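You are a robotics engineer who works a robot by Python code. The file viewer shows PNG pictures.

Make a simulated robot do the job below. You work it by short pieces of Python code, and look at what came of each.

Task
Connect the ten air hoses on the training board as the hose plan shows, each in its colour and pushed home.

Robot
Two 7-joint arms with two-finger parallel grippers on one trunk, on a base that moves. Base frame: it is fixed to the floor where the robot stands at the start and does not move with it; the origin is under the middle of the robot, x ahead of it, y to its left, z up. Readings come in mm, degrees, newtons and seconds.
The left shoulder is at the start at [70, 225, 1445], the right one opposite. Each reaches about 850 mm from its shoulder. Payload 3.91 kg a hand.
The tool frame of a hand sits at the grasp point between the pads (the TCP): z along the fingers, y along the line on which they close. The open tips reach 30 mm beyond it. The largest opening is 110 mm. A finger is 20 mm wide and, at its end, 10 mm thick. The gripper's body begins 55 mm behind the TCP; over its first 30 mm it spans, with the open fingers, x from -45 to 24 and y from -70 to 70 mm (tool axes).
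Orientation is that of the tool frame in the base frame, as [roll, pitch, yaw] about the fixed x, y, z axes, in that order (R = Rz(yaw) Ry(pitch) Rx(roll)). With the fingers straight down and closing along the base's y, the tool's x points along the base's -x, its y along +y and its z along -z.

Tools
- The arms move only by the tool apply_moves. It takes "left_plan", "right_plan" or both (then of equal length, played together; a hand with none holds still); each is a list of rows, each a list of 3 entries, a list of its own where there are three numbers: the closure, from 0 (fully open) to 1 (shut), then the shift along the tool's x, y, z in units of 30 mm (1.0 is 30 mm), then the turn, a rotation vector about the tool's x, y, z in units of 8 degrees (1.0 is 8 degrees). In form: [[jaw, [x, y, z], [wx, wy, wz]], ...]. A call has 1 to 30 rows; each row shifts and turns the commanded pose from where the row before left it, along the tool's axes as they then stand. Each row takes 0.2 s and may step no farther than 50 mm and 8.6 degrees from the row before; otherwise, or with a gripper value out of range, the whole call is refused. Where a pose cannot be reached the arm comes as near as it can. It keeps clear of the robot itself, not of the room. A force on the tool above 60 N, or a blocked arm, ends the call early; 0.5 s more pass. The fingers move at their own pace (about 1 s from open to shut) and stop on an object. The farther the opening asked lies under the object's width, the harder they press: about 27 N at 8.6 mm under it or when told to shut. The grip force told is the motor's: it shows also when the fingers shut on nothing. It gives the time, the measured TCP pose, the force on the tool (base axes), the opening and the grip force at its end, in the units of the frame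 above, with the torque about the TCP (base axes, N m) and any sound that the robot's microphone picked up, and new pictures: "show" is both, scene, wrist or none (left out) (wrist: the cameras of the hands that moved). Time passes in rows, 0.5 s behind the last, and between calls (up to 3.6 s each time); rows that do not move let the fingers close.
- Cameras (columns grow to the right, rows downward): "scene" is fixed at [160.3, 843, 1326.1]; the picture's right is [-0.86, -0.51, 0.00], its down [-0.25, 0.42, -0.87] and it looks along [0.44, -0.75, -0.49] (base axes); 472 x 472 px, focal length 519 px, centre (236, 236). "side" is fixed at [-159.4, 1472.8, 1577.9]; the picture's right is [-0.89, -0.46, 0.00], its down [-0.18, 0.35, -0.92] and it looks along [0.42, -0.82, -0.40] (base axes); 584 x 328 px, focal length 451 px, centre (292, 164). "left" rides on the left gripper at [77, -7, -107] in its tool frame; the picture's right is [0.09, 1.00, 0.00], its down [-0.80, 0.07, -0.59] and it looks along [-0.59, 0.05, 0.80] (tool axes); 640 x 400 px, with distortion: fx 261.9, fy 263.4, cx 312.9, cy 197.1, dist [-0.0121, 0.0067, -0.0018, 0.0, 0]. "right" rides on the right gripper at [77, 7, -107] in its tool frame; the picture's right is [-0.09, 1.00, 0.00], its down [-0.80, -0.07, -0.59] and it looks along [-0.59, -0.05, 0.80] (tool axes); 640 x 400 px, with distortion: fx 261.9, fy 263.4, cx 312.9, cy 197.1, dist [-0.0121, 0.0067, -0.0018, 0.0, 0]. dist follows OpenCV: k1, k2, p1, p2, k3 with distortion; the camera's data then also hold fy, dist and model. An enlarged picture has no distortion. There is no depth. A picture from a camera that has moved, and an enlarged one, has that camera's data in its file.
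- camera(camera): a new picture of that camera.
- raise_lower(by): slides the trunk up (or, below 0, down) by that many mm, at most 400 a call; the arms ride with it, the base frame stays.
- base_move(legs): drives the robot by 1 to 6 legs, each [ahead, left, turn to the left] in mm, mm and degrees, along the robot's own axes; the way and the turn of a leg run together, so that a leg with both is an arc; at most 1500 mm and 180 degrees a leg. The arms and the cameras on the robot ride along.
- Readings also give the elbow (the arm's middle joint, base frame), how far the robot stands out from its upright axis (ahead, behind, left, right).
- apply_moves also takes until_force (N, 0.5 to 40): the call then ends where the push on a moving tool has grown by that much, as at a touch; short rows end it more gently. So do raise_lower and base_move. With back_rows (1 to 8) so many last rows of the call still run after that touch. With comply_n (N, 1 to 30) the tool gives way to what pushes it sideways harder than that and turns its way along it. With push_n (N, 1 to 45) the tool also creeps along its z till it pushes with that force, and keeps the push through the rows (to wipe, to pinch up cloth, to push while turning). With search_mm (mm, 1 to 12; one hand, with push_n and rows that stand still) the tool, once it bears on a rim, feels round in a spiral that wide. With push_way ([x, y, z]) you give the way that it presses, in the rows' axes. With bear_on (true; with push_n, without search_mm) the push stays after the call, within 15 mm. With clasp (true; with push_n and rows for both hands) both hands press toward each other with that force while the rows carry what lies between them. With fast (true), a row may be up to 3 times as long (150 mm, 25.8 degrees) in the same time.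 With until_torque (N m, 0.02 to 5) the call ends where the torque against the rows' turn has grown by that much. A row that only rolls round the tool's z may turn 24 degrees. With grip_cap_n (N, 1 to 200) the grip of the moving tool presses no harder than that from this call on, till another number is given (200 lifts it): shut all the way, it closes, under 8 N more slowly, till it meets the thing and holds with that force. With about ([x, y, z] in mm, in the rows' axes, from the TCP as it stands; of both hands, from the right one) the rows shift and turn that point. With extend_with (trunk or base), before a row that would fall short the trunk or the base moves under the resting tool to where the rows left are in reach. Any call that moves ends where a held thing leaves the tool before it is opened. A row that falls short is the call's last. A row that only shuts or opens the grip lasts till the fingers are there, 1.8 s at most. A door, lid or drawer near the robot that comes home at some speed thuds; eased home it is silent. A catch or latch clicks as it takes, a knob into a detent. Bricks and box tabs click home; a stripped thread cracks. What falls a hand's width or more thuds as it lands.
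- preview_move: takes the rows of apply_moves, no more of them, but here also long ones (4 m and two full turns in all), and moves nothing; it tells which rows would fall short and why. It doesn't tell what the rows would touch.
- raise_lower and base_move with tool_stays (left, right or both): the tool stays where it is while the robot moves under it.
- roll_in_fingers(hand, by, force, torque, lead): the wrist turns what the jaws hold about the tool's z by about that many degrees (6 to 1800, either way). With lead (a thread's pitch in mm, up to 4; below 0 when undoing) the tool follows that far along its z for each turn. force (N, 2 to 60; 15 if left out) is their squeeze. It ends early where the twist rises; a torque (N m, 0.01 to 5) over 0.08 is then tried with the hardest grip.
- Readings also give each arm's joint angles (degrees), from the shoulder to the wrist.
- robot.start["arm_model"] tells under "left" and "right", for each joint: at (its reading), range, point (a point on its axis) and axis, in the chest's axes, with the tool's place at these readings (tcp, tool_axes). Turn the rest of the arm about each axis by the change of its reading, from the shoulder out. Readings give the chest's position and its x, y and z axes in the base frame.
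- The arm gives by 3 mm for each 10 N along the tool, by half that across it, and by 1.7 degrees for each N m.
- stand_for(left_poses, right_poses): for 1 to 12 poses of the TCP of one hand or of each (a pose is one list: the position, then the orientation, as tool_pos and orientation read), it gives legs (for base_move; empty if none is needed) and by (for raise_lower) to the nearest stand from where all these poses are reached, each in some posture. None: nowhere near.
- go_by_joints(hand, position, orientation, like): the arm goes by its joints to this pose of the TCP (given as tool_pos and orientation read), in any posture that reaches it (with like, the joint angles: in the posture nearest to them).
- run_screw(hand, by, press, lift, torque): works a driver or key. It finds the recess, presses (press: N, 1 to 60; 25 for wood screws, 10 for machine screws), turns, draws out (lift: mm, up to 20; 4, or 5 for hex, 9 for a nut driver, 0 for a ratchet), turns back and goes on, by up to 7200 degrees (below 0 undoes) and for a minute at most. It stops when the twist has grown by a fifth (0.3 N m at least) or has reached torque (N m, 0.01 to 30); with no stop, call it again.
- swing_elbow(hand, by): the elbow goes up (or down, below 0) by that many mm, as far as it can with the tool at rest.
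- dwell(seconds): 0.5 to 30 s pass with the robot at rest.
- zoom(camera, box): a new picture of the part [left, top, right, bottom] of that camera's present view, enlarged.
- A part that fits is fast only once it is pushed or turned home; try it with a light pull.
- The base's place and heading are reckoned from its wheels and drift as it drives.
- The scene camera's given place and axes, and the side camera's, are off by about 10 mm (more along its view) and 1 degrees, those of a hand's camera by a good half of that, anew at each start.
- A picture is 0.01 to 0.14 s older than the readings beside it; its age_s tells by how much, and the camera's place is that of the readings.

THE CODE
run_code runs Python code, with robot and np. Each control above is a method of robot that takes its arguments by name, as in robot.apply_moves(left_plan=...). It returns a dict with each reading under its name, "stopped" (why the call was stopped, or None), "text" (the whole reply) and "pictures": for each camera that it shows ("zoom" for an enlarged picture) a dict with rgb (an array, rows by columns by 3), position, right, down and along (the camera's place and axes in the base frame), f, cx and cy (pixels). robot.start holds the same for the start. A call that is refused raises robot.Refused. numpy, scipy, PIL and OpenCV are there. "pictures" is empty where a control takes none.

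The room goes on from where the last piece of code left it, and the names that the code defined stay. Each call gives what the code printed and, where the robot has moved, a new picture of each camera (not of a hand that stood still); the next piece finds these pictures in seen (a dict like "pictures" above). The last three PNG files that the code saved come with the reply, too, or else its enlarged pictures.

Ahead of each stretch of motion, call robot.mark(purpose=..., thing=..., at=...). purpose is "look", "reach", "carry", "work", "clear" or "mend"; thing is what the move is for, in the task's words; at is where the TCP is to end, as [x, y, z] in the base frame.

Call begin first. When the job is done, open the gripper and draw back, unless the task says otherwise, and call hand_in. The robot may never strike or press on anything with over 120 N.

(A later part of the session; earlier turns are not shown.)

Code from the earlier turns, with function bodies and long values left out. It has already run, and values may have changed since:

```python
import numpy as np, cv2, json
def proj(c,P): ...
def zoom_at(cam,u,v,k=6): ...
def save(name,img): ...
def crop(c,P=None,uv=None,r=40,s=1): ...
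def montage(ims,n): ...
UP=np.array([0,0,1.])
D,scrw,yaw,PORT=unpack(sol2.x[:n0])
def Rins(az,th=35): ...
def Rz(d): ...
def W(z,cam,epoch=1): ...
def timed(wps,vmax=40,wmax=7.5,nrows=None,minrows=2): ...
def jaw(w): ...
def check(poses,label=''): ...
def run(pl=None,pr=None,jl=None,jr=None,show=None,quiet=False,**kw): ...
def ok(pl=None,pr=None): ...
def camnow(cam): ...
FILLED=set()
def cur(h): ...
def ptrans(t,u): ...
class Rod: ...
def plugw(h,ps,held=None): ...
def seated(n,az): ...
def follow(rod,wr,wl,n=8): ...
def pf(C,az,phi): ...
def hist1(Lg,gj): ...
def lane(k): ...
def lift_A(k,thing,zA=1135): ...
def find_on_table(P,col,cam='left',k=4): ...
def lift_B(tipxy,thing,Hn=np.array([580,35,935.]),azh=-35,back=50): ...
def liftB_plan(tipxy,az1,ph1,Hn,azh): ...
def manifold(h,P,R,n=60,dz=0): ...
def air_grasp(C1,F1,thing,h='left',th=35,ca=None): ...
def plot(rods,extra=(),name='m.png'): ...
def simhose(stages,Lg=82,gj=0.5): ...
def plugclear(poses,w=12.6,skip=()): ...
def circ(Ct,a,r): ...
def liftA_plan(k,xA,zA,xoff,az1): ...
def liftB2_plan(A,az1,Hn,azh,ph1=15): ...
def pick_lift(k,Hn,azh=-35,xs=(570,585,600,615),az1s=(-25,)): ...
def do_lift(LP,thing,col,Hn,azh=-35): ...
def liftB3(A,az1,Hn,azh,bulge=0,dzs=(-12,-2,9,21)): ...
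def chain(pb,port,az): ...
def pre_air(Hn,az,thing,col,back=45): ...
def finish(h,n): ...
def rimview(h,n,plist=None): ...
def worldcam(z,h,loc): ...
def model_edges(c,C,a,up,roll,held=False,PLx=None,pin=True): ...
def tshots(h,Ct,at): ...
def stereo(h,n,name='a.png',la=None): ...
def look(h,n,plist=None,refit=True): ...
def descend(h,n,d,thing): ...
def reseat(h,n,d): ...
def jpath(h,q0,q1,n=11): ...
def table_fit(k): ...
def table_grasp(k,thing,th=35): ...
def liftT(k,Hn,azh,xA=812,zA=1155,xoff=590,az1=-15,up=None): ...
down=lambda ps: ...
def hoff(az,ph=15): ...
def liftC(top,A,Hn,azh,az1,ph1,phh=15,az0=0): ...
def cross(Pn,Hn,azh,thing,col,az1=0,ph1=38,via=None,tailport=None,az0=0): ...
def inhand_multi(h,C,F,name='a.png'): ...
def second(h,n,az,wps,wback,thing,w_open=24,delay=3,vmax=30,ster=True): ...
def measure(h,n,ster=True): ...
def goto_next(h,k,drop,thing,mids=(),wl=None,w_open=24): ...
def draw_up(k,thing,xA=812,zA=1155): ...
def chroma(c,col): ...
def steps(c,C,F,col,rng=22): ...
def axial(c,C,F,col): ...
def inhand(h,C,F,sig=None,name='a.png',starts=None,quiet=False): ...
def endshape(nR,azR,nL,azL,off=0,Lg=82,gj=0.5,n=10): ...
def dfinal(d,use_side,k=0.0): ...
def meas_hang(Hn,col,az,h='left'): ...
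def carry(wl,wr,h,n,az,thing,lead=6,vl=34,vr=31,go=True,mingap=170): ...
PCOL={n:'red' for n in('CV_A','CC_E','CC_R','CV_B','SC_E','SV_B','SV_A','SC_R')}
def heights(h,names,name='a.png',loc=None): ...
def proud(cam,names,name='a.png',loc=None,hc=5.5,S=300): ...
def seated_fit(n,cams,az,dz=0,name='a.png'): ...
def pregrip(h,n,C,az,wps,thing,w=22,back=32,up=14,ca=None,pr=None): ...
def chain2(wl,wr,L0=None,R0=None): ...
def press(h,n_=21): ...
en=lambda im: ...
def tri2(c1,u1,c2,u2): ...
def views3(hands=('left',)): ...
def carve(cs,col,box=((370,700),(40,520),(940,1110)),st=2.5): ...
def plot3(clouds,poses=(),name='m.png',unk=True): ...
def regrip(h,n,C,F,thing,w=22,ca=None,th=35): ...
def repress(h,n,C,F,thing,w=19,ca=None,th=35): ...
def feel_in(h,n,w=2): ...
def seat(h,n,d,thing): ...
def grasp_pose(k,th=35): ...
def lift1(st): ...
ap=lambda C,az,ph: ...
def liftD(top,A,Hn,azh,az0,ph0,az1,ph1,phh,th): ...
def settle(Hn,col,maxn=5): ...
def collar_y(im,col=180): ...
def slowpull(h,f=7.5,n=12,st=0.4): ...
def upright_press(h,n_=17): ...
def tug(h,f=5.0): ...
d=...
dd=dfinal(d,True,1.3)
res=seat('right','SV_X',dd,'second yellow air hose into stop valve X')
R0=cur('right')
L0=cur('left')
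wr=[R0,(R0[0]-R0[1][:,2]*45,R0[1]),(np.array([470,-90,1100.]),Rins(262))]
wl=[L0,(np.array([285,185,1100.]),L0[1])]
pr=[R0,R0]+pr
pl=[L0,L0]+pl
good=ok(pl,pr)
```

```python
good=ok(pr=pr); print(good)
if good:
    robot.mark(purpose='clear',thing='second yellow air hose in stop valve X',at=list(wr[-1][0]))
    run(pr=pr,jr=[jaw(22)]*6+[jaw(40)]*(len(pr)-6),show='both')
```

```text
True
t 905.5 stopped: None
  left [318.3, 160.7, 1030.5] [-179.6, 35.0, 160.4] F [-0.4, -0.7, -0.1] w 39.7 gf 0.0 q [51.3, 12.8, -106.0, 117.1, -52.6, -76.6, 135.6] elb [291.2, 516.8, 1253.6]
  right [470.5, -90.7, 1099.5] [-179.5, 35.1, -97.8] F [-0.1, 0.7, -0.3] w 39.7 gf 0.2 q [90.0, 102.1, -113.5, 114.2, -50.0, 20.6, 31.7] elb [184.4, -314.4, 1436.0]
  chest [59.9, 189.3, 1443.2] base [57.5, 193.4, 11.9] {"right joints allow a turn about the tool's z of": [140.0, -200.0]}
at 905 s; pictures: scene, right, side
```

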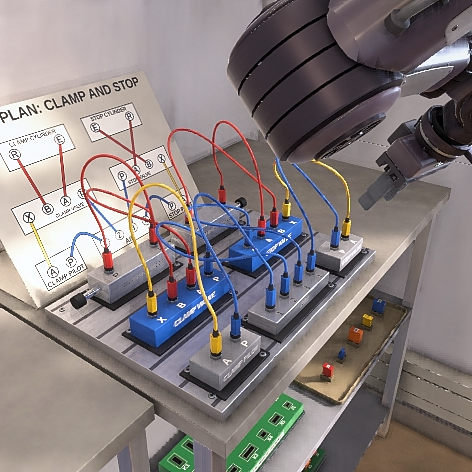

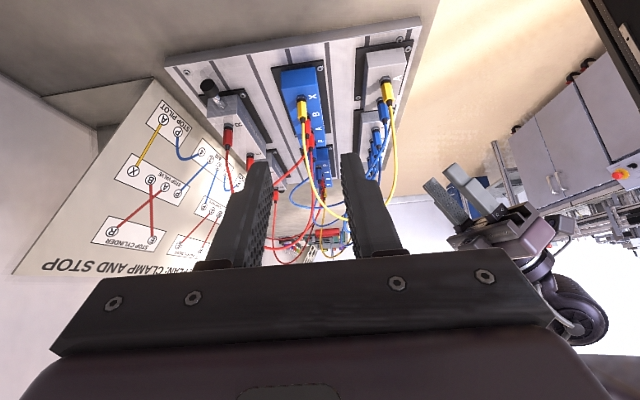

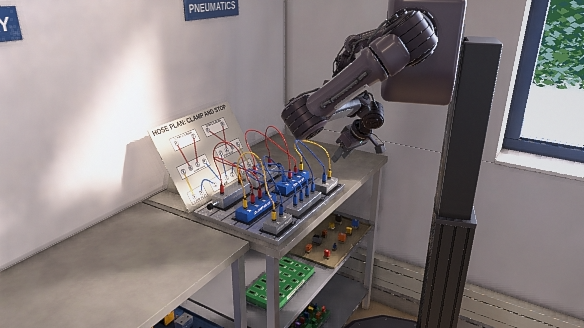

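```python
names=list(PORT.keys()); print(names, len(names), sorted(FILLED))
names=[n for n in names if n in PCOL]
o1=proud('scene',names,'a.png',S=260)
print()
o2=proud('side',names,'b.png',S=260)
z=robot.zoom(camera='scene',box=[0,60,380,440]); save('c.png',z['pictures']['zoom']['rgb'])
```

```text
['CC_E', 'CC_R', 'SC_R', 'SC_E', 'CV_P', 'CV_A', 'CV_B', 'CV_X', 'SV_X', 'SV_B', 'SV_A', 'SV_P', 'CP_P', 'CP_A', 'SP_A', 'SP_P', 'A4', 'A3', 'A2', 'A1'] 20 ['A1', 'A2', 'A3', 'A4', 'CC_E', 'CC_R', 'CP_A', 'CP_P', 'CV_A', 'CV_B', 'CV_P', 'CV_X', 'SC_E', 'SC_R', 'SP_A', 'SP_P', 'SV_A', 'SV_B', 'SV_P', 'SV_X']
CC_E  boot-collar 36.85 body-collar 5.29  (zt 31.65 zm 0.09 zb -5.20 y0 -0.8 q 58 100 48)
CC_R  boot-collar 37.54 body-collar 5.52  (zt 32.34 zm 0.32 zb -5.20 y0 -0.0 q 120 100 48)
SC_R  boot-collar 35.78 body-collar 4.03  (zt 31.63 zm -0.12 zb -4.15 y0 -0.1 q 124 108 50)
SC_E  boot-collar 37.30 body-collar 5.07  (zt 31.87 zm -0.36 zb -5.43 y0 0.8 q 138 42 44)
CV_P  boot-collar 37.14 body-collar 5.28  (zt 31.97 zm 0.11 zb -5.17 y0 -0.2 q 83 68 40)
CV_A  boot-collar 36.93 body-collar 5.02  (zt 32.23 zm 0.32 zb -4.70 y0 1.9 q 56 70 47)
CV_B  boot-collar 37.27 body-collar 5.36  (zt 32.05 zm 0.14 zb -5.22 y0 -0.0 q 117 101 50)
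CV_X  boot-collar 36.84 body-collar 5.28  (zt 31.64 zm 0.09 zb -5.20 y0 -0.1 q 146 158 53)
SV_X  boot-collar 37.25 body-collar 5.30  (zt 31.94 zm -0.02 zb -5.32 y0 0.2 q 138 114 43)
SV_B  boot-collar 36.95 body-collar 5.18  (zt 31.68 zm -0.09 zb -5.26 y0 -0.3 q 132 85 58)
SV_A  boot-collar 37.06 body-collar 5.40  (zt 31.90 zm 0.24 zb -5.16 y0 1.0 q 139 113 39)
SV_P  boot-collar 37.13 body-collar 4.56  (zt 32.16 zm -0.40 zb -4.97 y0 2.3 q 37 46 42)
CP_P  boot-collar 37.36 body-collar 5.77  (zt 32.25 zm 0.66 zb -5.11 y0 0.4 q 85 76 54)
CP_A  boot-collar 36.75 body-collar 5.18  (zt 31.63 zm 0.06 zb -5.12 y0 -0.1 q 166 140 55)
SP_A  boot-collar 36.85 body-collar 5.23  (zt 31.63 zm 0.01 zb -5.22 y0 0.3 q 126 127 54)
SP_P  boot-collar 36.95 body-collar 5.22  (zt 31.70 zm -0.04 zb -5.26 y0 -0.1 q 90 86 53)
A4    boot-collar 36.96 body-collar 5.45  (zt 31.78 zm 0.27 zb -5.18 y0 0.4 q 83 80 60)
A3    boot-collar 37.08 body-collar 5.40  (zt 31.86 zm 0.18 zb -5.22 y0 0.2 q 89 85 63)
A2    boot-collar 37.40 body-collar 5.53  (zt 32.19 zm 0.32 zb -5.21 y0 0.0 q 90 82 62)
A1    boot-collar 37.31 body-collar 5.32  (zt 32.16 zm 0.18 zb -5.15 y0 -0.2 q 103 90 67)

CC_E  boot-collar 37.03 body-collar 5.15  (zt 31.85 zm -0.03 zb -5.18 y0 0.1 q 89 44 42)
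CC_R  boot-collar 37.41 body-collar 5.48  (zt 32.29 zm 0.36 zb -5.12 y0 0.1 q 91 77 46)
SC_R  boot-collar 36.65 body-collar 10.16  (zt 31.61 zm 5.12 zb -5.04 y0 -0.2 q 93 154 62)
SC_E  boot-collar 36.18 body-collar 4.62  (zt 31.70 zm 0.15 zb -4.48 y0 3.0 q 13 45 66)
CV_P  boot-collar 36.54 body-collar 5.15  (zt 31.53 zm 0.14 zb -5.01 y0 -0.0 q 69 24 31)
CV_A  boot-collar 36.80 body-collar 5.10  (zt 31.77 zm 0.08 zb -5.02 y0 -0.3 q 90 57 39)
CV_B  boot-collar 37.06 body-collar 5.04  (zt 32.03 zm 0.01 zb -5.03 y0 -0.1 q 79 63 44)
CV_X  boot-collar 36.79 body-collar 5.15  (zt 31.70 zm 0.07 zb -5.09 y0 0.1 q 110 104 40)
SV_X  boot-collar 37.04 body-collar 5.12  (zt 31.81 zm -0.10 zb -5.22 y0 0.3 q 105 83 43)
SV_B  boot-collar 36.64 body-collar 9.93  (zt 31.56 zm 4.85 zb -5.08 y0 -0.4 q 102 105 47)
SV_A  boot-collar 36.87 body-collar 5.23  (zt 31.79 zm 0.16 zb -5.07 y0 0.2 q 89 84 55)
SV_P  boot-collar 36.21 body-collar 1.87  (zt 35.46 zm 1.12 zb -0.75 y0 2.5 q 40 34 50)
CP_P  boot-collar 37.23 body-collar 5.57  (zt 32.16 zm 0.50 zb -5.07 y0 0.5 q 66 59 56)
CP_A  boot-collar 36.68 body-collar 5.02  (zt 31.64 zm -0.02 zb -5.05 y0 0.0 q 137 109 50)
SP_A  boot-collar 36.61 body-collar 5.13  (zt 31.46 zm -0.02 zb -5.15 y0 0.4 q 111 99 53)
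SP_P  boot-collar 36.79 body-collar 5.10  (zt 31.70 zm 0.01 zb -5.09 y0 0.1 q 71 67 56)
A4    boot-collar 36.83 body-collar 5.16  (zt 31.84 zm 0.16 zb -4.99 y0 -0.7 q 51 58 58)
A3    boot-collar 36.80 body-collar 4.84  (zt 32.02 zm 0.06 zb -4.78 y0 -2.3 q 13 44 59)
A2    boot-collar 37.10 body-collar 4.80  (zt 32.38 zm 0.08 zb -4.72 y0 -2.6 q 19 41 52)
A1    boot-collar 37.01 body-collar 5.01  (zt 32.14 zm 0.15 zb -4.86 y0 -2.4 q 46 50 55)
at 905 s; pictures: a.png, b.png, c.png
```

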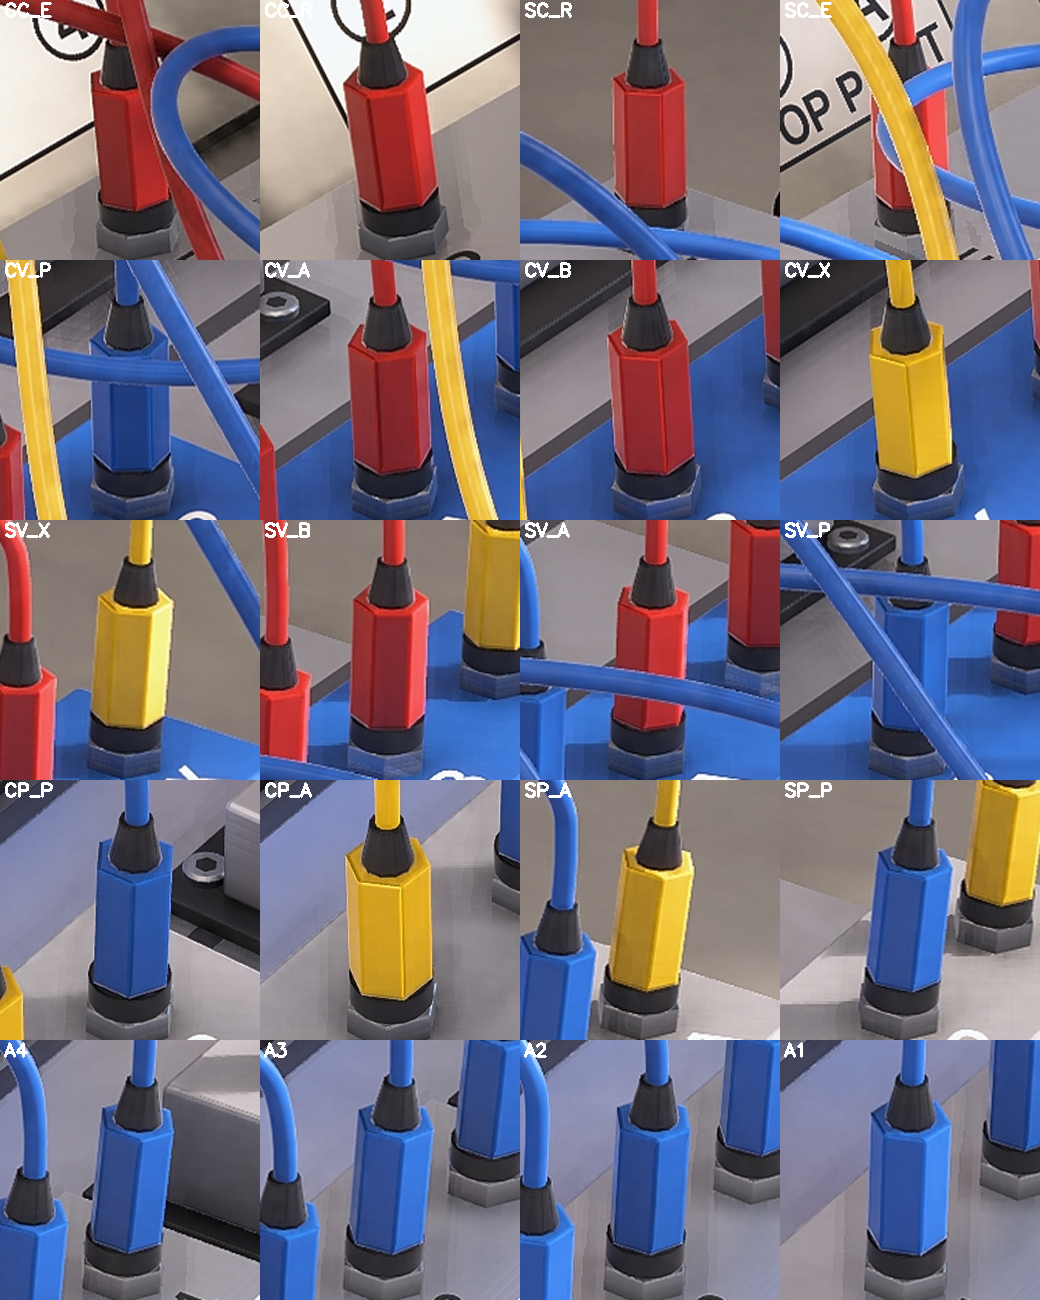

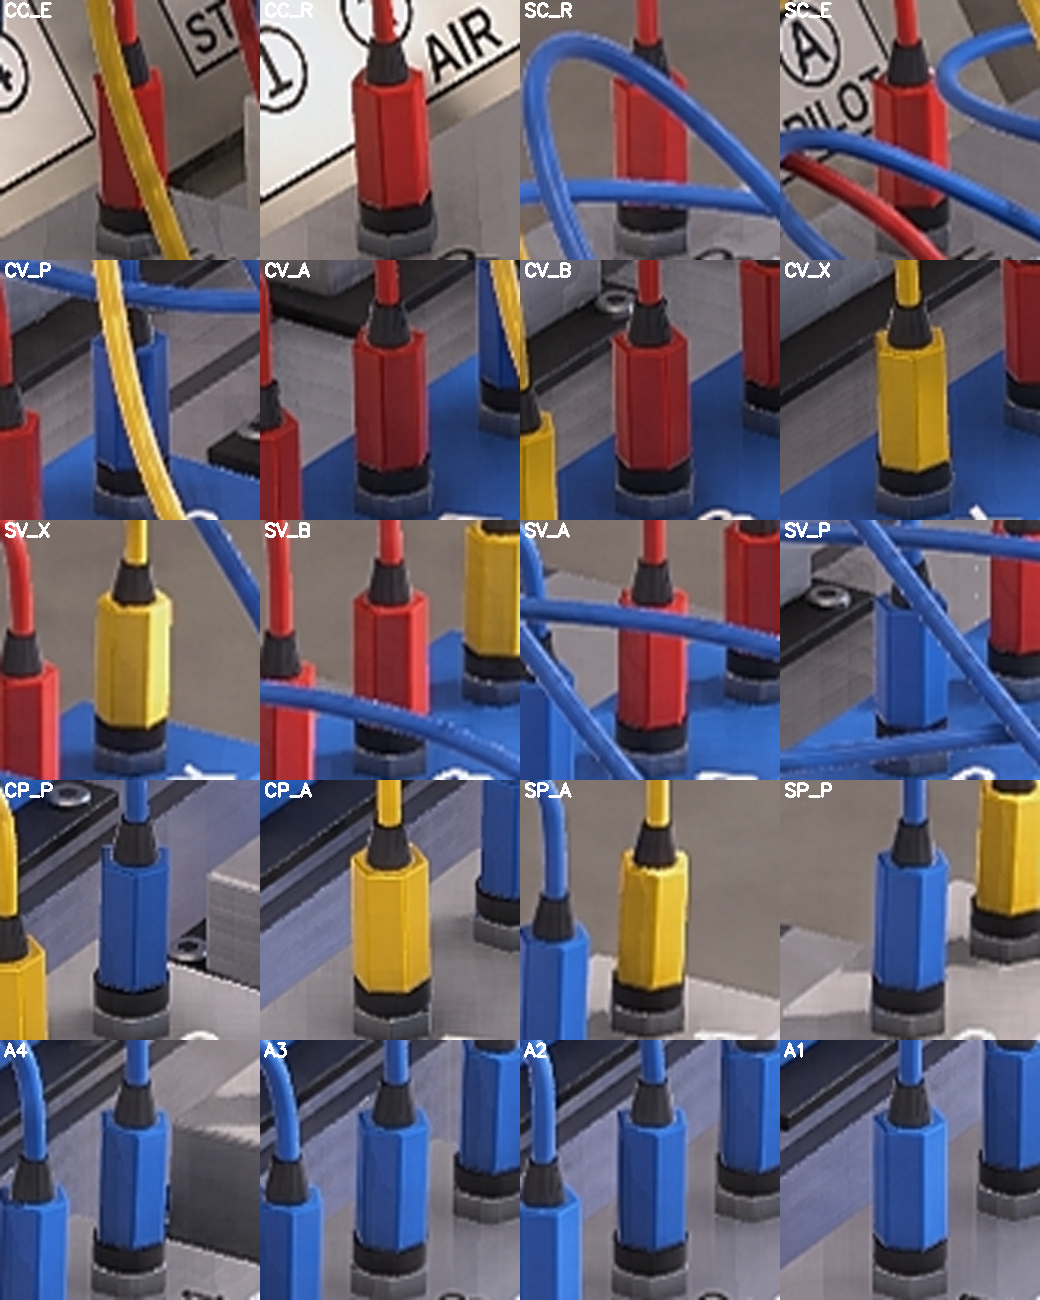

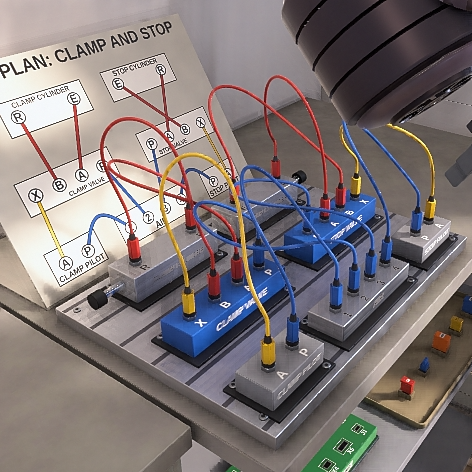

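```python
print({k:PORT[k] for k in ['CP_P','CP_A','CC_R','A1','A2']})
ims=[]
for cam in ['scene','side']:
    c0=camnow(cam)
    for n in ['CP_P','CP_A','CC_R','A2']:
        u=proj(c0,PORT[n]); z=zoom_at(cam,*u,k=6); c=W(z,cam)
        r_=np.linalg.norm(proj(c,PORT[n]+UP*13)-proj(c,PORT[n]))
        im=cv2.resize(crop(c,PORT[n]+[0,0,-1],r=int(r_),s=1),(360,360),interpolation=cv2.INTER_CUBIC)
        im=(255*(im/255.)**0.7).astype(np.uint8); cv2.putText(im,n,(4,16),0,0.6,(255,255,255),2); ims.append(im)
save('a.png',montage(ims,4))
z=robot.zoom(camera='scene',box=[0,75,215,290]); save('b.png',cv2.resize(z['pictures']['zoom']['rgb'],None,fx=2,fy=2,interpolation=cv2.INTER_CUBIC))
save('c.png',camnow('left')['rgb'])
```

```text
{'CP_P': array([420.02, 403.93, 896.85]), 'CP_A': array([423.49, 443.77, 896.85]), 'CC_R': array([653.13, 383.57, 906.17]), 'A1': array([412.81, 321.2 , 892.82]), 'A2': array([409.51, 283.32, 892.82])}
at 905 s; pictures: a.png, b.png, c.png
```

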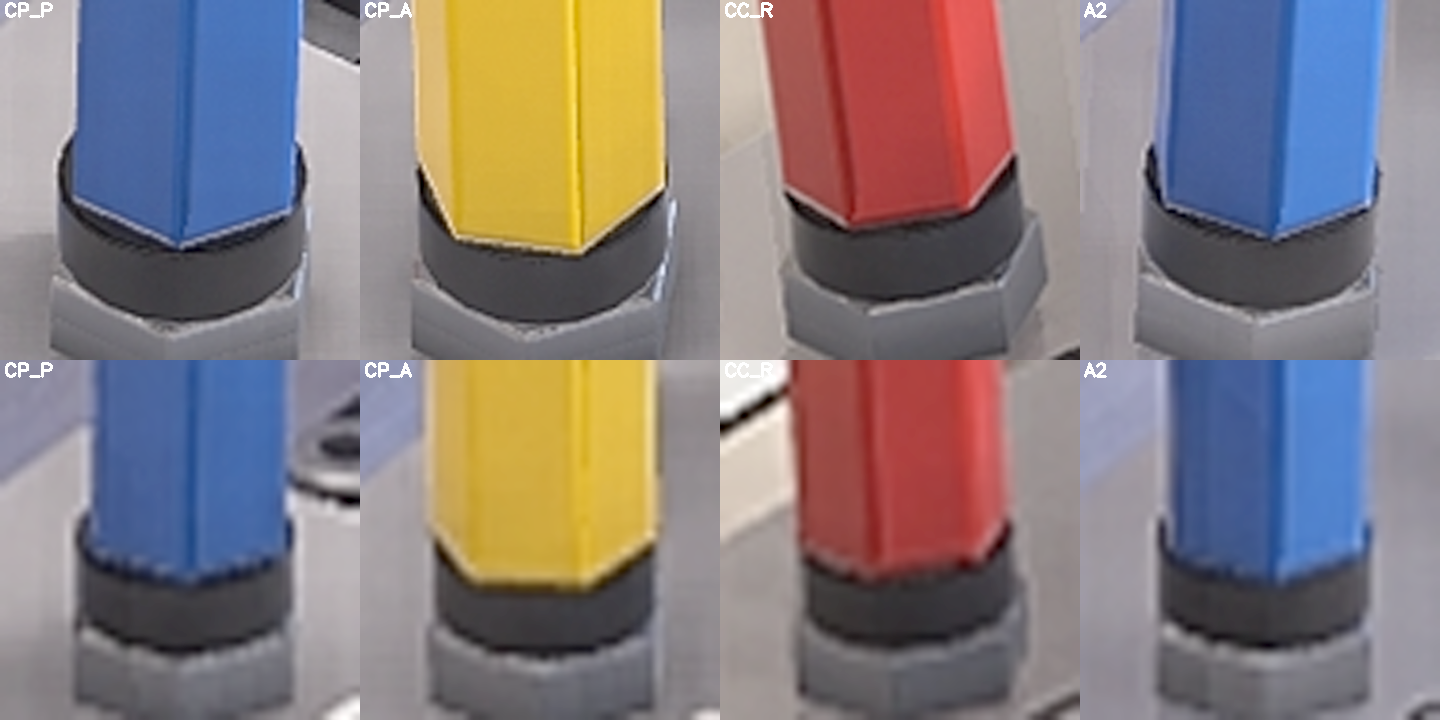

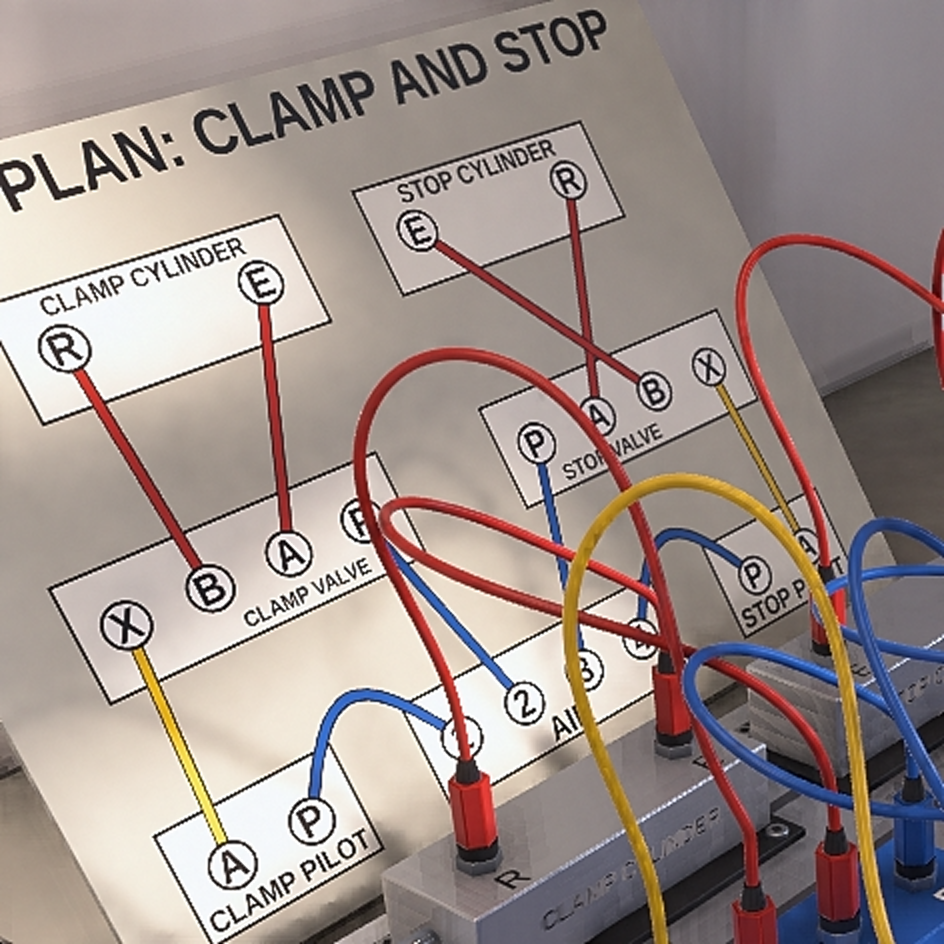

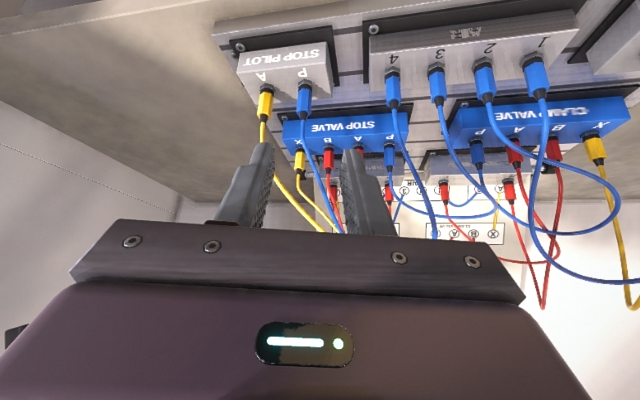

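```python
C,F=seated_fit('CP_P',['scene','side'],178,dz=0.4)
az=np.degrees(np.arctan2(F[1,2],F[0,2]))%360; print(az)
ca=np.array([-4.,0,25.])
for a in [az,az-60]:
    R=Rins(a); goal=C-R@ca; pre=goal+Rz(a)@[32,0,14]
    p=timed([cur('left'),(np.array([335,330,1010.]),Rins((a+160)/2)),(pre,R)],vmax=32)
    check(p,'L'); print(a,goal,pre,plugclear(p,22),plugclear([(pre,R),((pre+goal)/2,R),(goal,R)],22,skip=('CP_P',)))
    print(ok(pl=p+[(goal,R),(goal-[0,0,10],R)]))
```

```text
CP_P [-0.68  0.39 12.68] axis [ 0.01  0.02 -1.  ] edge az 181.9 {'n': 169, 'inl': 0.83, 'med': 0.44, 'sd': array([0.5 , 0.56, 0.3 , 1.01, 0.42, 0.53])}
181.86317094071606
L 11 rows; clearance {'table': (72, 10), 'board': (56, 10), 'blocks': (30, 10), 'plan': (343, 10), 'wallR': (531, 0), 'wallB': (544, 10)}
181.86317094071606 [401.73 403.75 927.71] [369.75 402.71 941.71] (np.float64(20.1), 'CP_P', 10) (np.float64(11.3), 'CP_A', 2)
True
L 13 rows; clearance {'table': (72, 12), 'board': (56, 12), 'blocks': (27, 12), 'plan': (322, 12), 'wallR': (531, 0), 'wallB': (499, 12)}
121.86317094071606 [410.04 419.28 927.71] [393.15 446.46 941.71] (np.float64(-3.6), 'CP_A', 12) (np.float64(-3.6), 'CP_A', 1)
True
at 905 s; pictures: scene, side, a.png
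```

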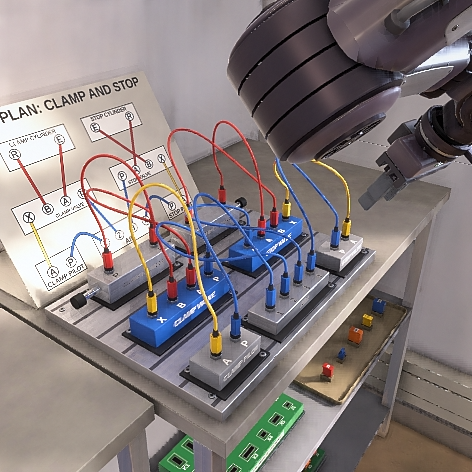

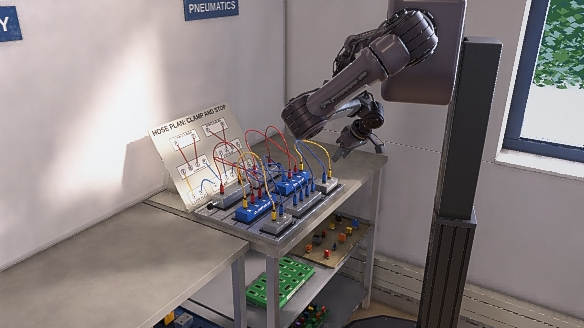

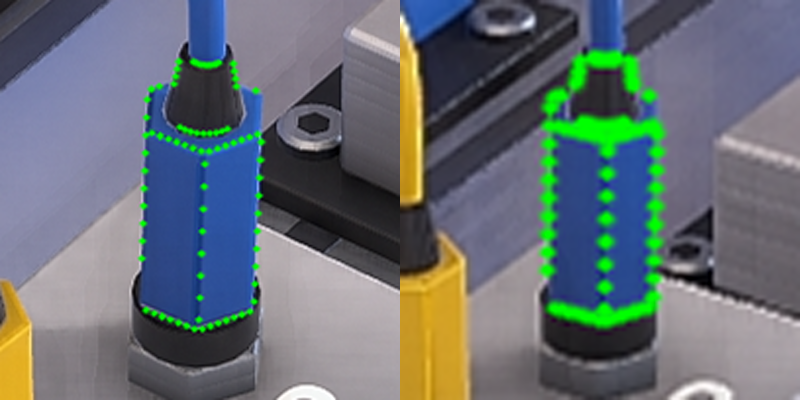

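```python
R=Rins(az); goal=C-R@ca; pre=goal+Rz(az)@[32,0,14]
p=timed([cur('left'),(np.array([335,330,1000.]),Rins((az+160)/2+3)),(pre,R)],vmax=32)
check(p,'L'); print(plugclear(p,22))
if ok(pl=p+[(goal,R),(goal-[0,0,10],R)]):
    robot.mark(purpose='mend',thing='blue air hose in clamp pilot P',at=list(goal))
    run(pl=p,jl=jaw(22),show='both')
```

```text
L 11 rows; clearance {'table': (72, 10), 'board': (56, 10), 'blocks': (30, 10), 'plan': (343, 10), 'wallR': (531, 0), 'wallB': (544, 10)}
(np.float64(20.1), 'CP_P', 10)
t 908.2 stopped: None
  left [369.0, 402.6, 941.0] [180.0, 34.8, -178.2] F [-0.2, 0.7, -0.1] w 21.7 gf 0.1 q [67.7, 43.2, -138.9, 114.9, 13.5, -57.1, 103.4] elb [239.1, 662.9, 1342.0]
  right [470.5, -90.9, 1100.3] [-179.7, 35.0, -97.9] F [-0.1, 0.1, 0.0] w 39.7 gf 0.1 q [89.9, 102.1, -113.5, 113.9, -50.1, 21.0, 31.6] elb [186.3, -312.0, 1436.4]
  chest [59.7, 191.2, 1443.9] base [57.5, 193.4, 11.9] {"left joints allow a turn about the tool's z of": [290.0, -180.0]}
at 908 s; pictures: scene, left, side
```

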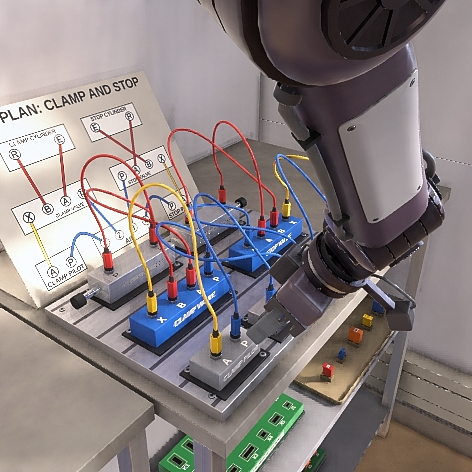

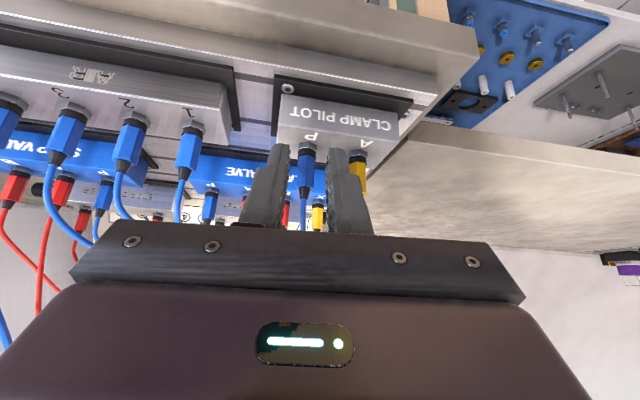

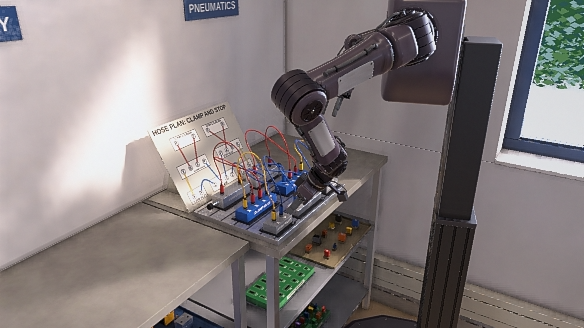

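```python
print(repress('left','CP_P',C,F,'blue air hose in clamp pilot P',w=19))
o=proud('scene',['CP_P','CP_A'],'c.png')
```

```text
loc left [] corr [0. 0. 0. 0. 0. 0.] res [] sd [1.2 1.2 1.2]
seen [ 0.14 -0.52  0.54] edge az 182.5 {'n': 73, 'inl': 0.63, 'med': 0.7, 'sd': array([0.23, 0.09, 0.5 , 1.38, 0.28, 0.24])}
t 910.3 stopped: None
  left [401.8, 403.8, 929.8] [179.8, 35.1, -177.5] F [0.0, 1.7, 1.6] w 12.7 gf 26.6 q [60.5, 44.9, -126.6, 109.7, 7.1, -54.5, 101.3] elb [221.9, 665.4, 1321.9]
  right [470.6, -91.0, 1100.2] [-179.8, 35.0, -97.9] F [0.5, 0.1, 0.2] w 39.7 gf 0.0 q [90.0, 102.3, -113.3, 114.0, -50.3, 21.0, 31.6] elb [186.8, -311.1, 1434.4]
  chest [59.9, 191.7, 1443.0] base [57.5, 193.4, 11.9] {"left joints allow a turn about the tool's z of": [300.0, -180.0]}
t 911.3 stop: None | moved [-0.32 -0.41 -0.94] turn [ 0.08 -0.58  0.18] F [-3.5, 4.0, 20.9] T [0.14, -0.12, 0.13] w 12.7 {'left_mean force': [-2.93, 3.35, 15.68], 'right_mean force': [0.08, -0.05, -0.23]}
t 912.3 stop: None | moved [0.89 0.38 0.64] turn [-0.21  0.71 -0.02] F [-1.6, -0.6, 0.1] T [0.0, 0.11, 0.0] w 12.7 {}
True
CP_P  boot-collar 36.91 body-collar 3.46  (zt 31.98 zm -1.46 zb -4.93 y0 -0.0 q 49 0 4)
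CP_A  boot-collar 36.76 body-collar 5.19  (zt 31.63 zm 0.07 zb -5.12 y0 -0.1 q 153 138 56)
at 912 s; pictures: scene, left, side, b.png, a.png, c.png
```

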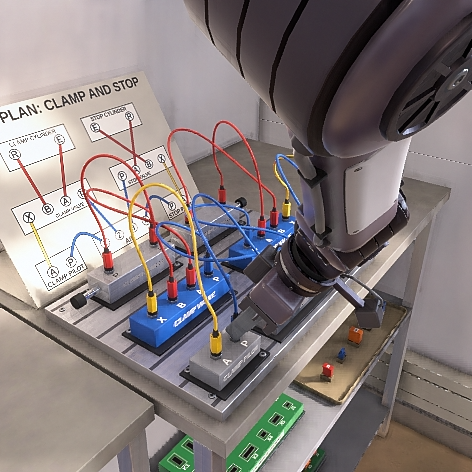

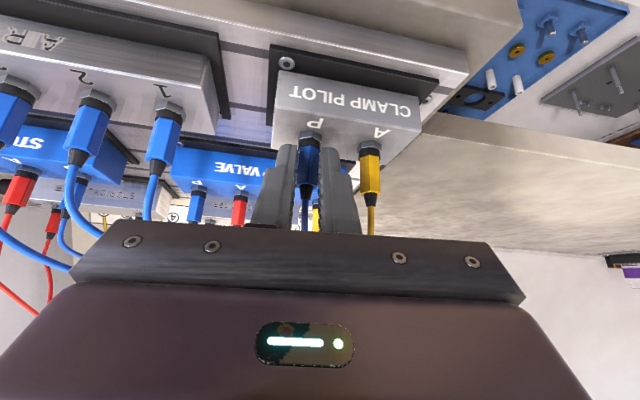

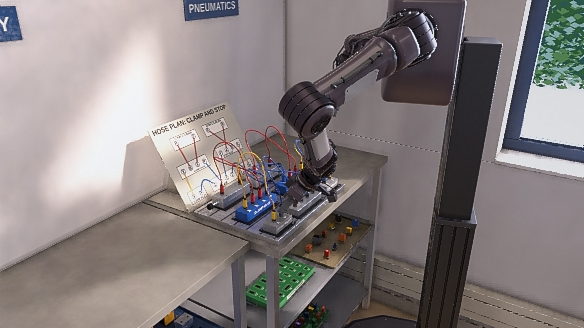

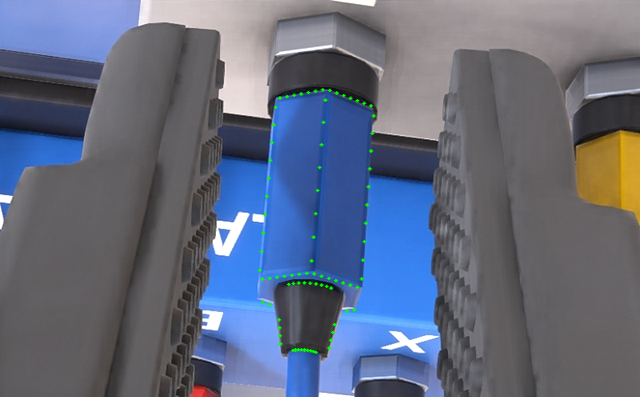

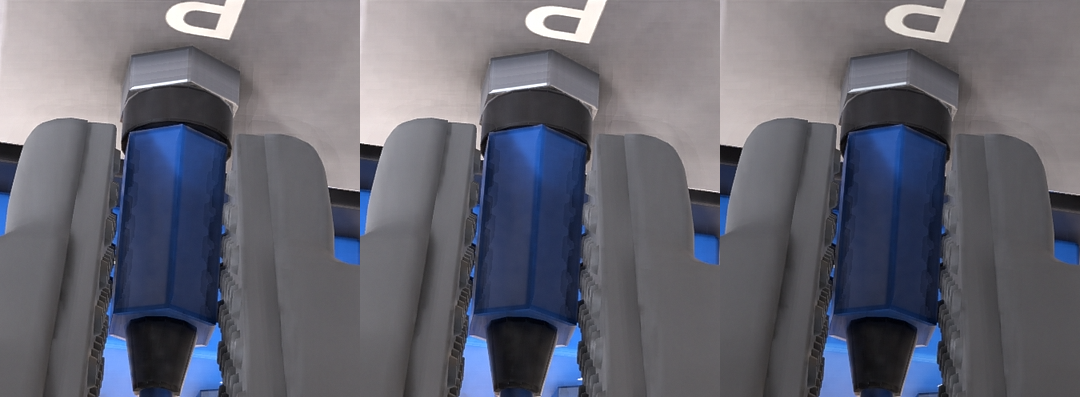

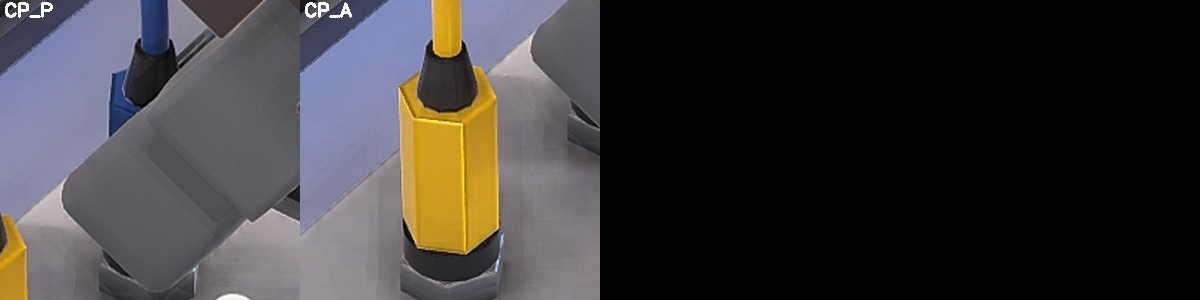

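```python
L0=cur('left')
wl=[L0,(L0[0]-L0[1][:,2]*45,L0[1]),(np.array([300,400,1050.]),L0[1])]
pl=[L0,L0]+timed(wl,vmax=30); check(pl,'L'); print(plugclear(pl[3:],20))
if ok(pl=pl):
    robot.mark(purpose='clear',thing='blue air hose in clamp pilot P',at=list(wl[-1][0]))
    run(pl=pl,jl=[jaw(20)]*6+[jaw(40)]*(len(pl)-6),show='both')
    o1b=proud('scene',names,'a.png',S=260)
    for n in o1b: print(n, np.round(np.array(o1b[n])-np.array(o1[n]),2),end='; ')
```

```text
L 10 rows; clearance {'table': (61, 1), 'board': (45, 1), 'blocks': (15, 1), 'plan': (309, 1), 'wallR': (746, 9), 'wallB': (511, 0)}
(np.float64(12.2), 'CP_P', 0)
t 915.9 stopped: None
  left [300.8, 401.3, 1050.2] [179.7, 35.2, -177.5] F [-0.1, -0.5, 0.5] w 39.8 gf 0.1 q [47.6, 61.3, -129.1, 138.8, 57.3, -62.0, 45.6] elb [135.2, 699.8, 1328.6]
  right [469.9, -92.7, 1099.8] [-179.8, 35.0, -97.9] F [-0.1, 0.3, -0.3] w 39.7 gf 0.1 q [89.7, 101.8, -113.8, 113.6, -49.7, 20.9, 31.6] elb [188.5, -315.9, 1438.9]
  chest [59.0, 192.1, 1445.9] base [57.5, 193.4, 11.9] {"left joints allow a turn about the tool's z of": [230.0, -140.0]}
CC_E  boot-collar 36.85 body-collar 5.29  (zt 31.64 zm 0.08 zb -5.21 y0 -0.8 q 59 100 48)
CC_R  boot-collar 37.53 body-collar 5.54  (zt 32.34 zm 0.35 zb -5.20 y0 -0.0 q 119 101 49)
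SC_R  boot-collar 35.71 body-collar 4.02  (zt 31.63 zm -0.06 zb -4.08 y0 -0.1 q 125 95 104)
SC_E  boot-collar 37.28 body-collar 5.09  (zt 31.87 zm -0.32 zb -5.41 y0 0.7 q 143 41 51)
CV_P  boot-collar 37.14 body-collar 5.32  (zt 31.97 zm 0.14 zb -5.18 y0 0.5 q 84 80 44)
CV_A  boot-collar 36.97 body-collar 5.15  (zt 32.20 zm 0.38 zb -4.77 y0 2.0 q 62 97 49)
CV_B  boot-collar 37.29 body-collar 5.38  (zt 32.06 zm 0.15 zb -5.23 y0 0.1 q 140 112 56)
CV_X  boot-collar 36.85 body-collar 5.28  (zt 31.65 zm 0.07 zb -5.21 y0 -0.1 q 148 156 53)
SV_X  boot-collar 37.24 body-collar 5.30  (zt 31.92 zm -0.02 zb -5.32 y0 0.2 q 136 113 41)
SV_B  boot-collar 36.94 body-collar 5.17  (zt 31.68 zm -0.09 zb -5.26 y0 -0.3 q 132 85 58)
SV_A  boot-collar 37.00 body-collar 5.39  (zt 32.06 zm 0.45 zb -4.95 y0 2.4 q 65 95 42)
SV_P  boot-collar 37.16 body-collar 4.67  (zt 32.13 zm -0.35 zb -5.03 y0 2.0 q 50 40 41)
CP_P  boot-collar 37.11 body-collar 5.50  (zt 31.96 zm 0.34 zb -5.15 y0 0.3 q 83 75 65)
CP_A  boot-collar 36.75 body-collar 5.18  (zt 31.63 zm 0.06 zb -5.12 y0 -0.1 q 164 140 55)
SP_A  boot-collar 40.45 body-collar 12.47  (zt 31.63 zm 3.65 zb -8.82 y0 0.6 q 140 0 11)
SP_P  boot-collar 40.53 body-collar 9.12  (zt 31.66 zm 0.25 zb -8.87 y0 -0.5 q 88 19 10)
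A4    boot-collar 36.84 body-collar 5.37  (zt 31.78 zm 0.32 zb -5.05 y0 0.4 q 85 79 29)
A3    boot-collar 37.09 body-collar 5.40  (zt 31.86 zm 0.18 zb -5.22 y0 0.2 q 87 85 64)
A2    boot-collar 37.39 body-collar 5.54  (zt 32.18 zm 0.33 zb -5.21 y0 0.0 q 90 81 63)
A1    boot-collar 37.32 body-collar 5.34  (zt 32.17 zm 0.18 zb -5.16 y0 -0.2 q 103 91 67)
CC_E [ 0. -0.]; CC_R [-0.01  0.03]; SC_R [-0.07 -0.01]; SC_E [-0.03  0.01]; CV_P [0.   0.04]; CV_A [0.04 0.13]; CV_B [0.02 0.02]; CV_X [ 0.01 -0.  ]; SV_X [-0.01  0.  ]; SV_B [-0.01 -0.01]; SV_A [-0.06 -0.01]; SV_P [0.03 0.11]; CP_P [-0.25 -0.27]; CP_A [0. 0.]; SP_A [3.6  7.24]; SP_P [3.58 3.9 ]; A4 [-0.12 -0.08]; A3 [0.01 0.  ]; A2 [-0.01  0.01]; A1 [0.02 0.01];
at 916 s; pictures: scene, left, side, a.png
```

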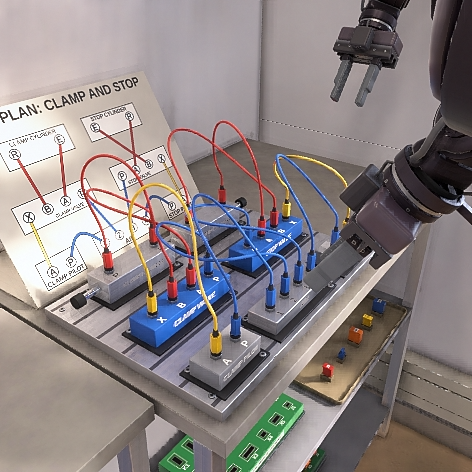

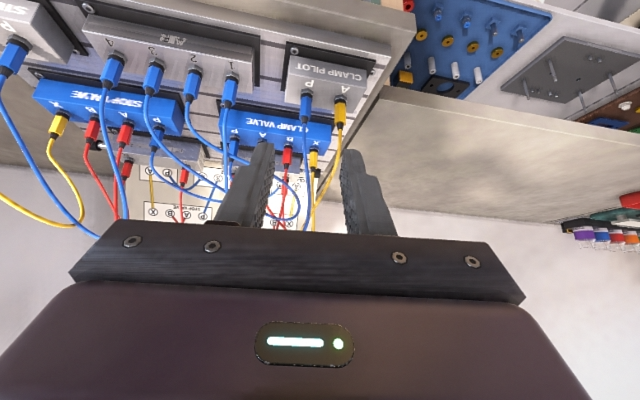

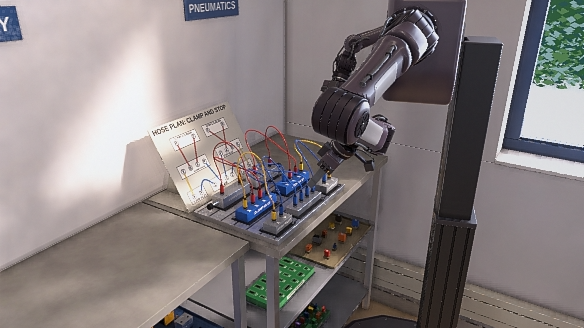

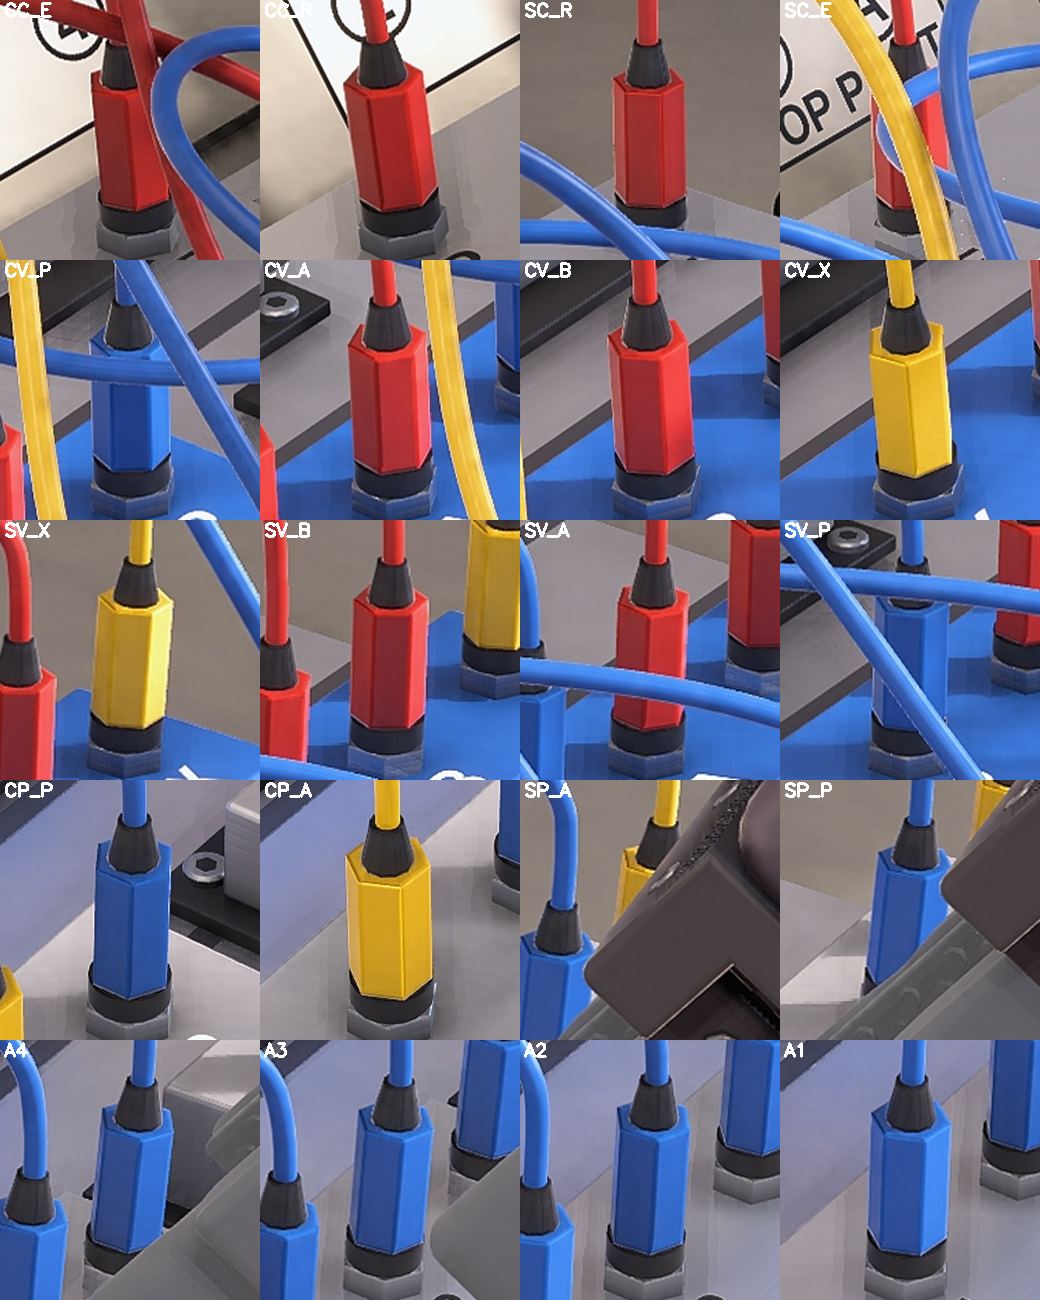

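```python
o=proud('side',['SP_A','SP_P','CP_P','SV_X'],'c.png')
z=robot.zoom(camera='scene',box=[70,110,350,390]); save('a.png',cv2.resize(z['pictures']['zoom']['rgb'],None,fx=2,fy=2,interpolation=cv2.INTER_CUBIC))
z=robot.zoom(camera='left',box=[0,10,400,260]); save('b.png',cv2.resize(z['pictures']['zoom']['rgb'][::-1,::-1],None,fx=1.6,fy=1.6,interpolation=cv2.INTER_CUBIC))
```

```text
SP_A  boot-collar 33.12 body-collar 5.12  (zt 27.99 zm -0.01 zb -5.14 y0 0.5 q 0 103 54)
SP_P  boot-collar 33.78 body-collar 5.10  (zt 28.70 zm 0.01 zb -5.09 y0 0.2 q 0 70 57)
CP_P  boot-collar 37.04 body-collar 5.04  (zt 32.11 zm 0.11 zb -4.93 y0 -1.5 q 32 49 56)
SV_X  boot-collar 37.04 body-collar 5.12  (zt 31.82 zm -0.10 zb -5.22 y0 0.3 q 102 82 43)
at 916 s; pictures: c.png, a.png, b.png
```

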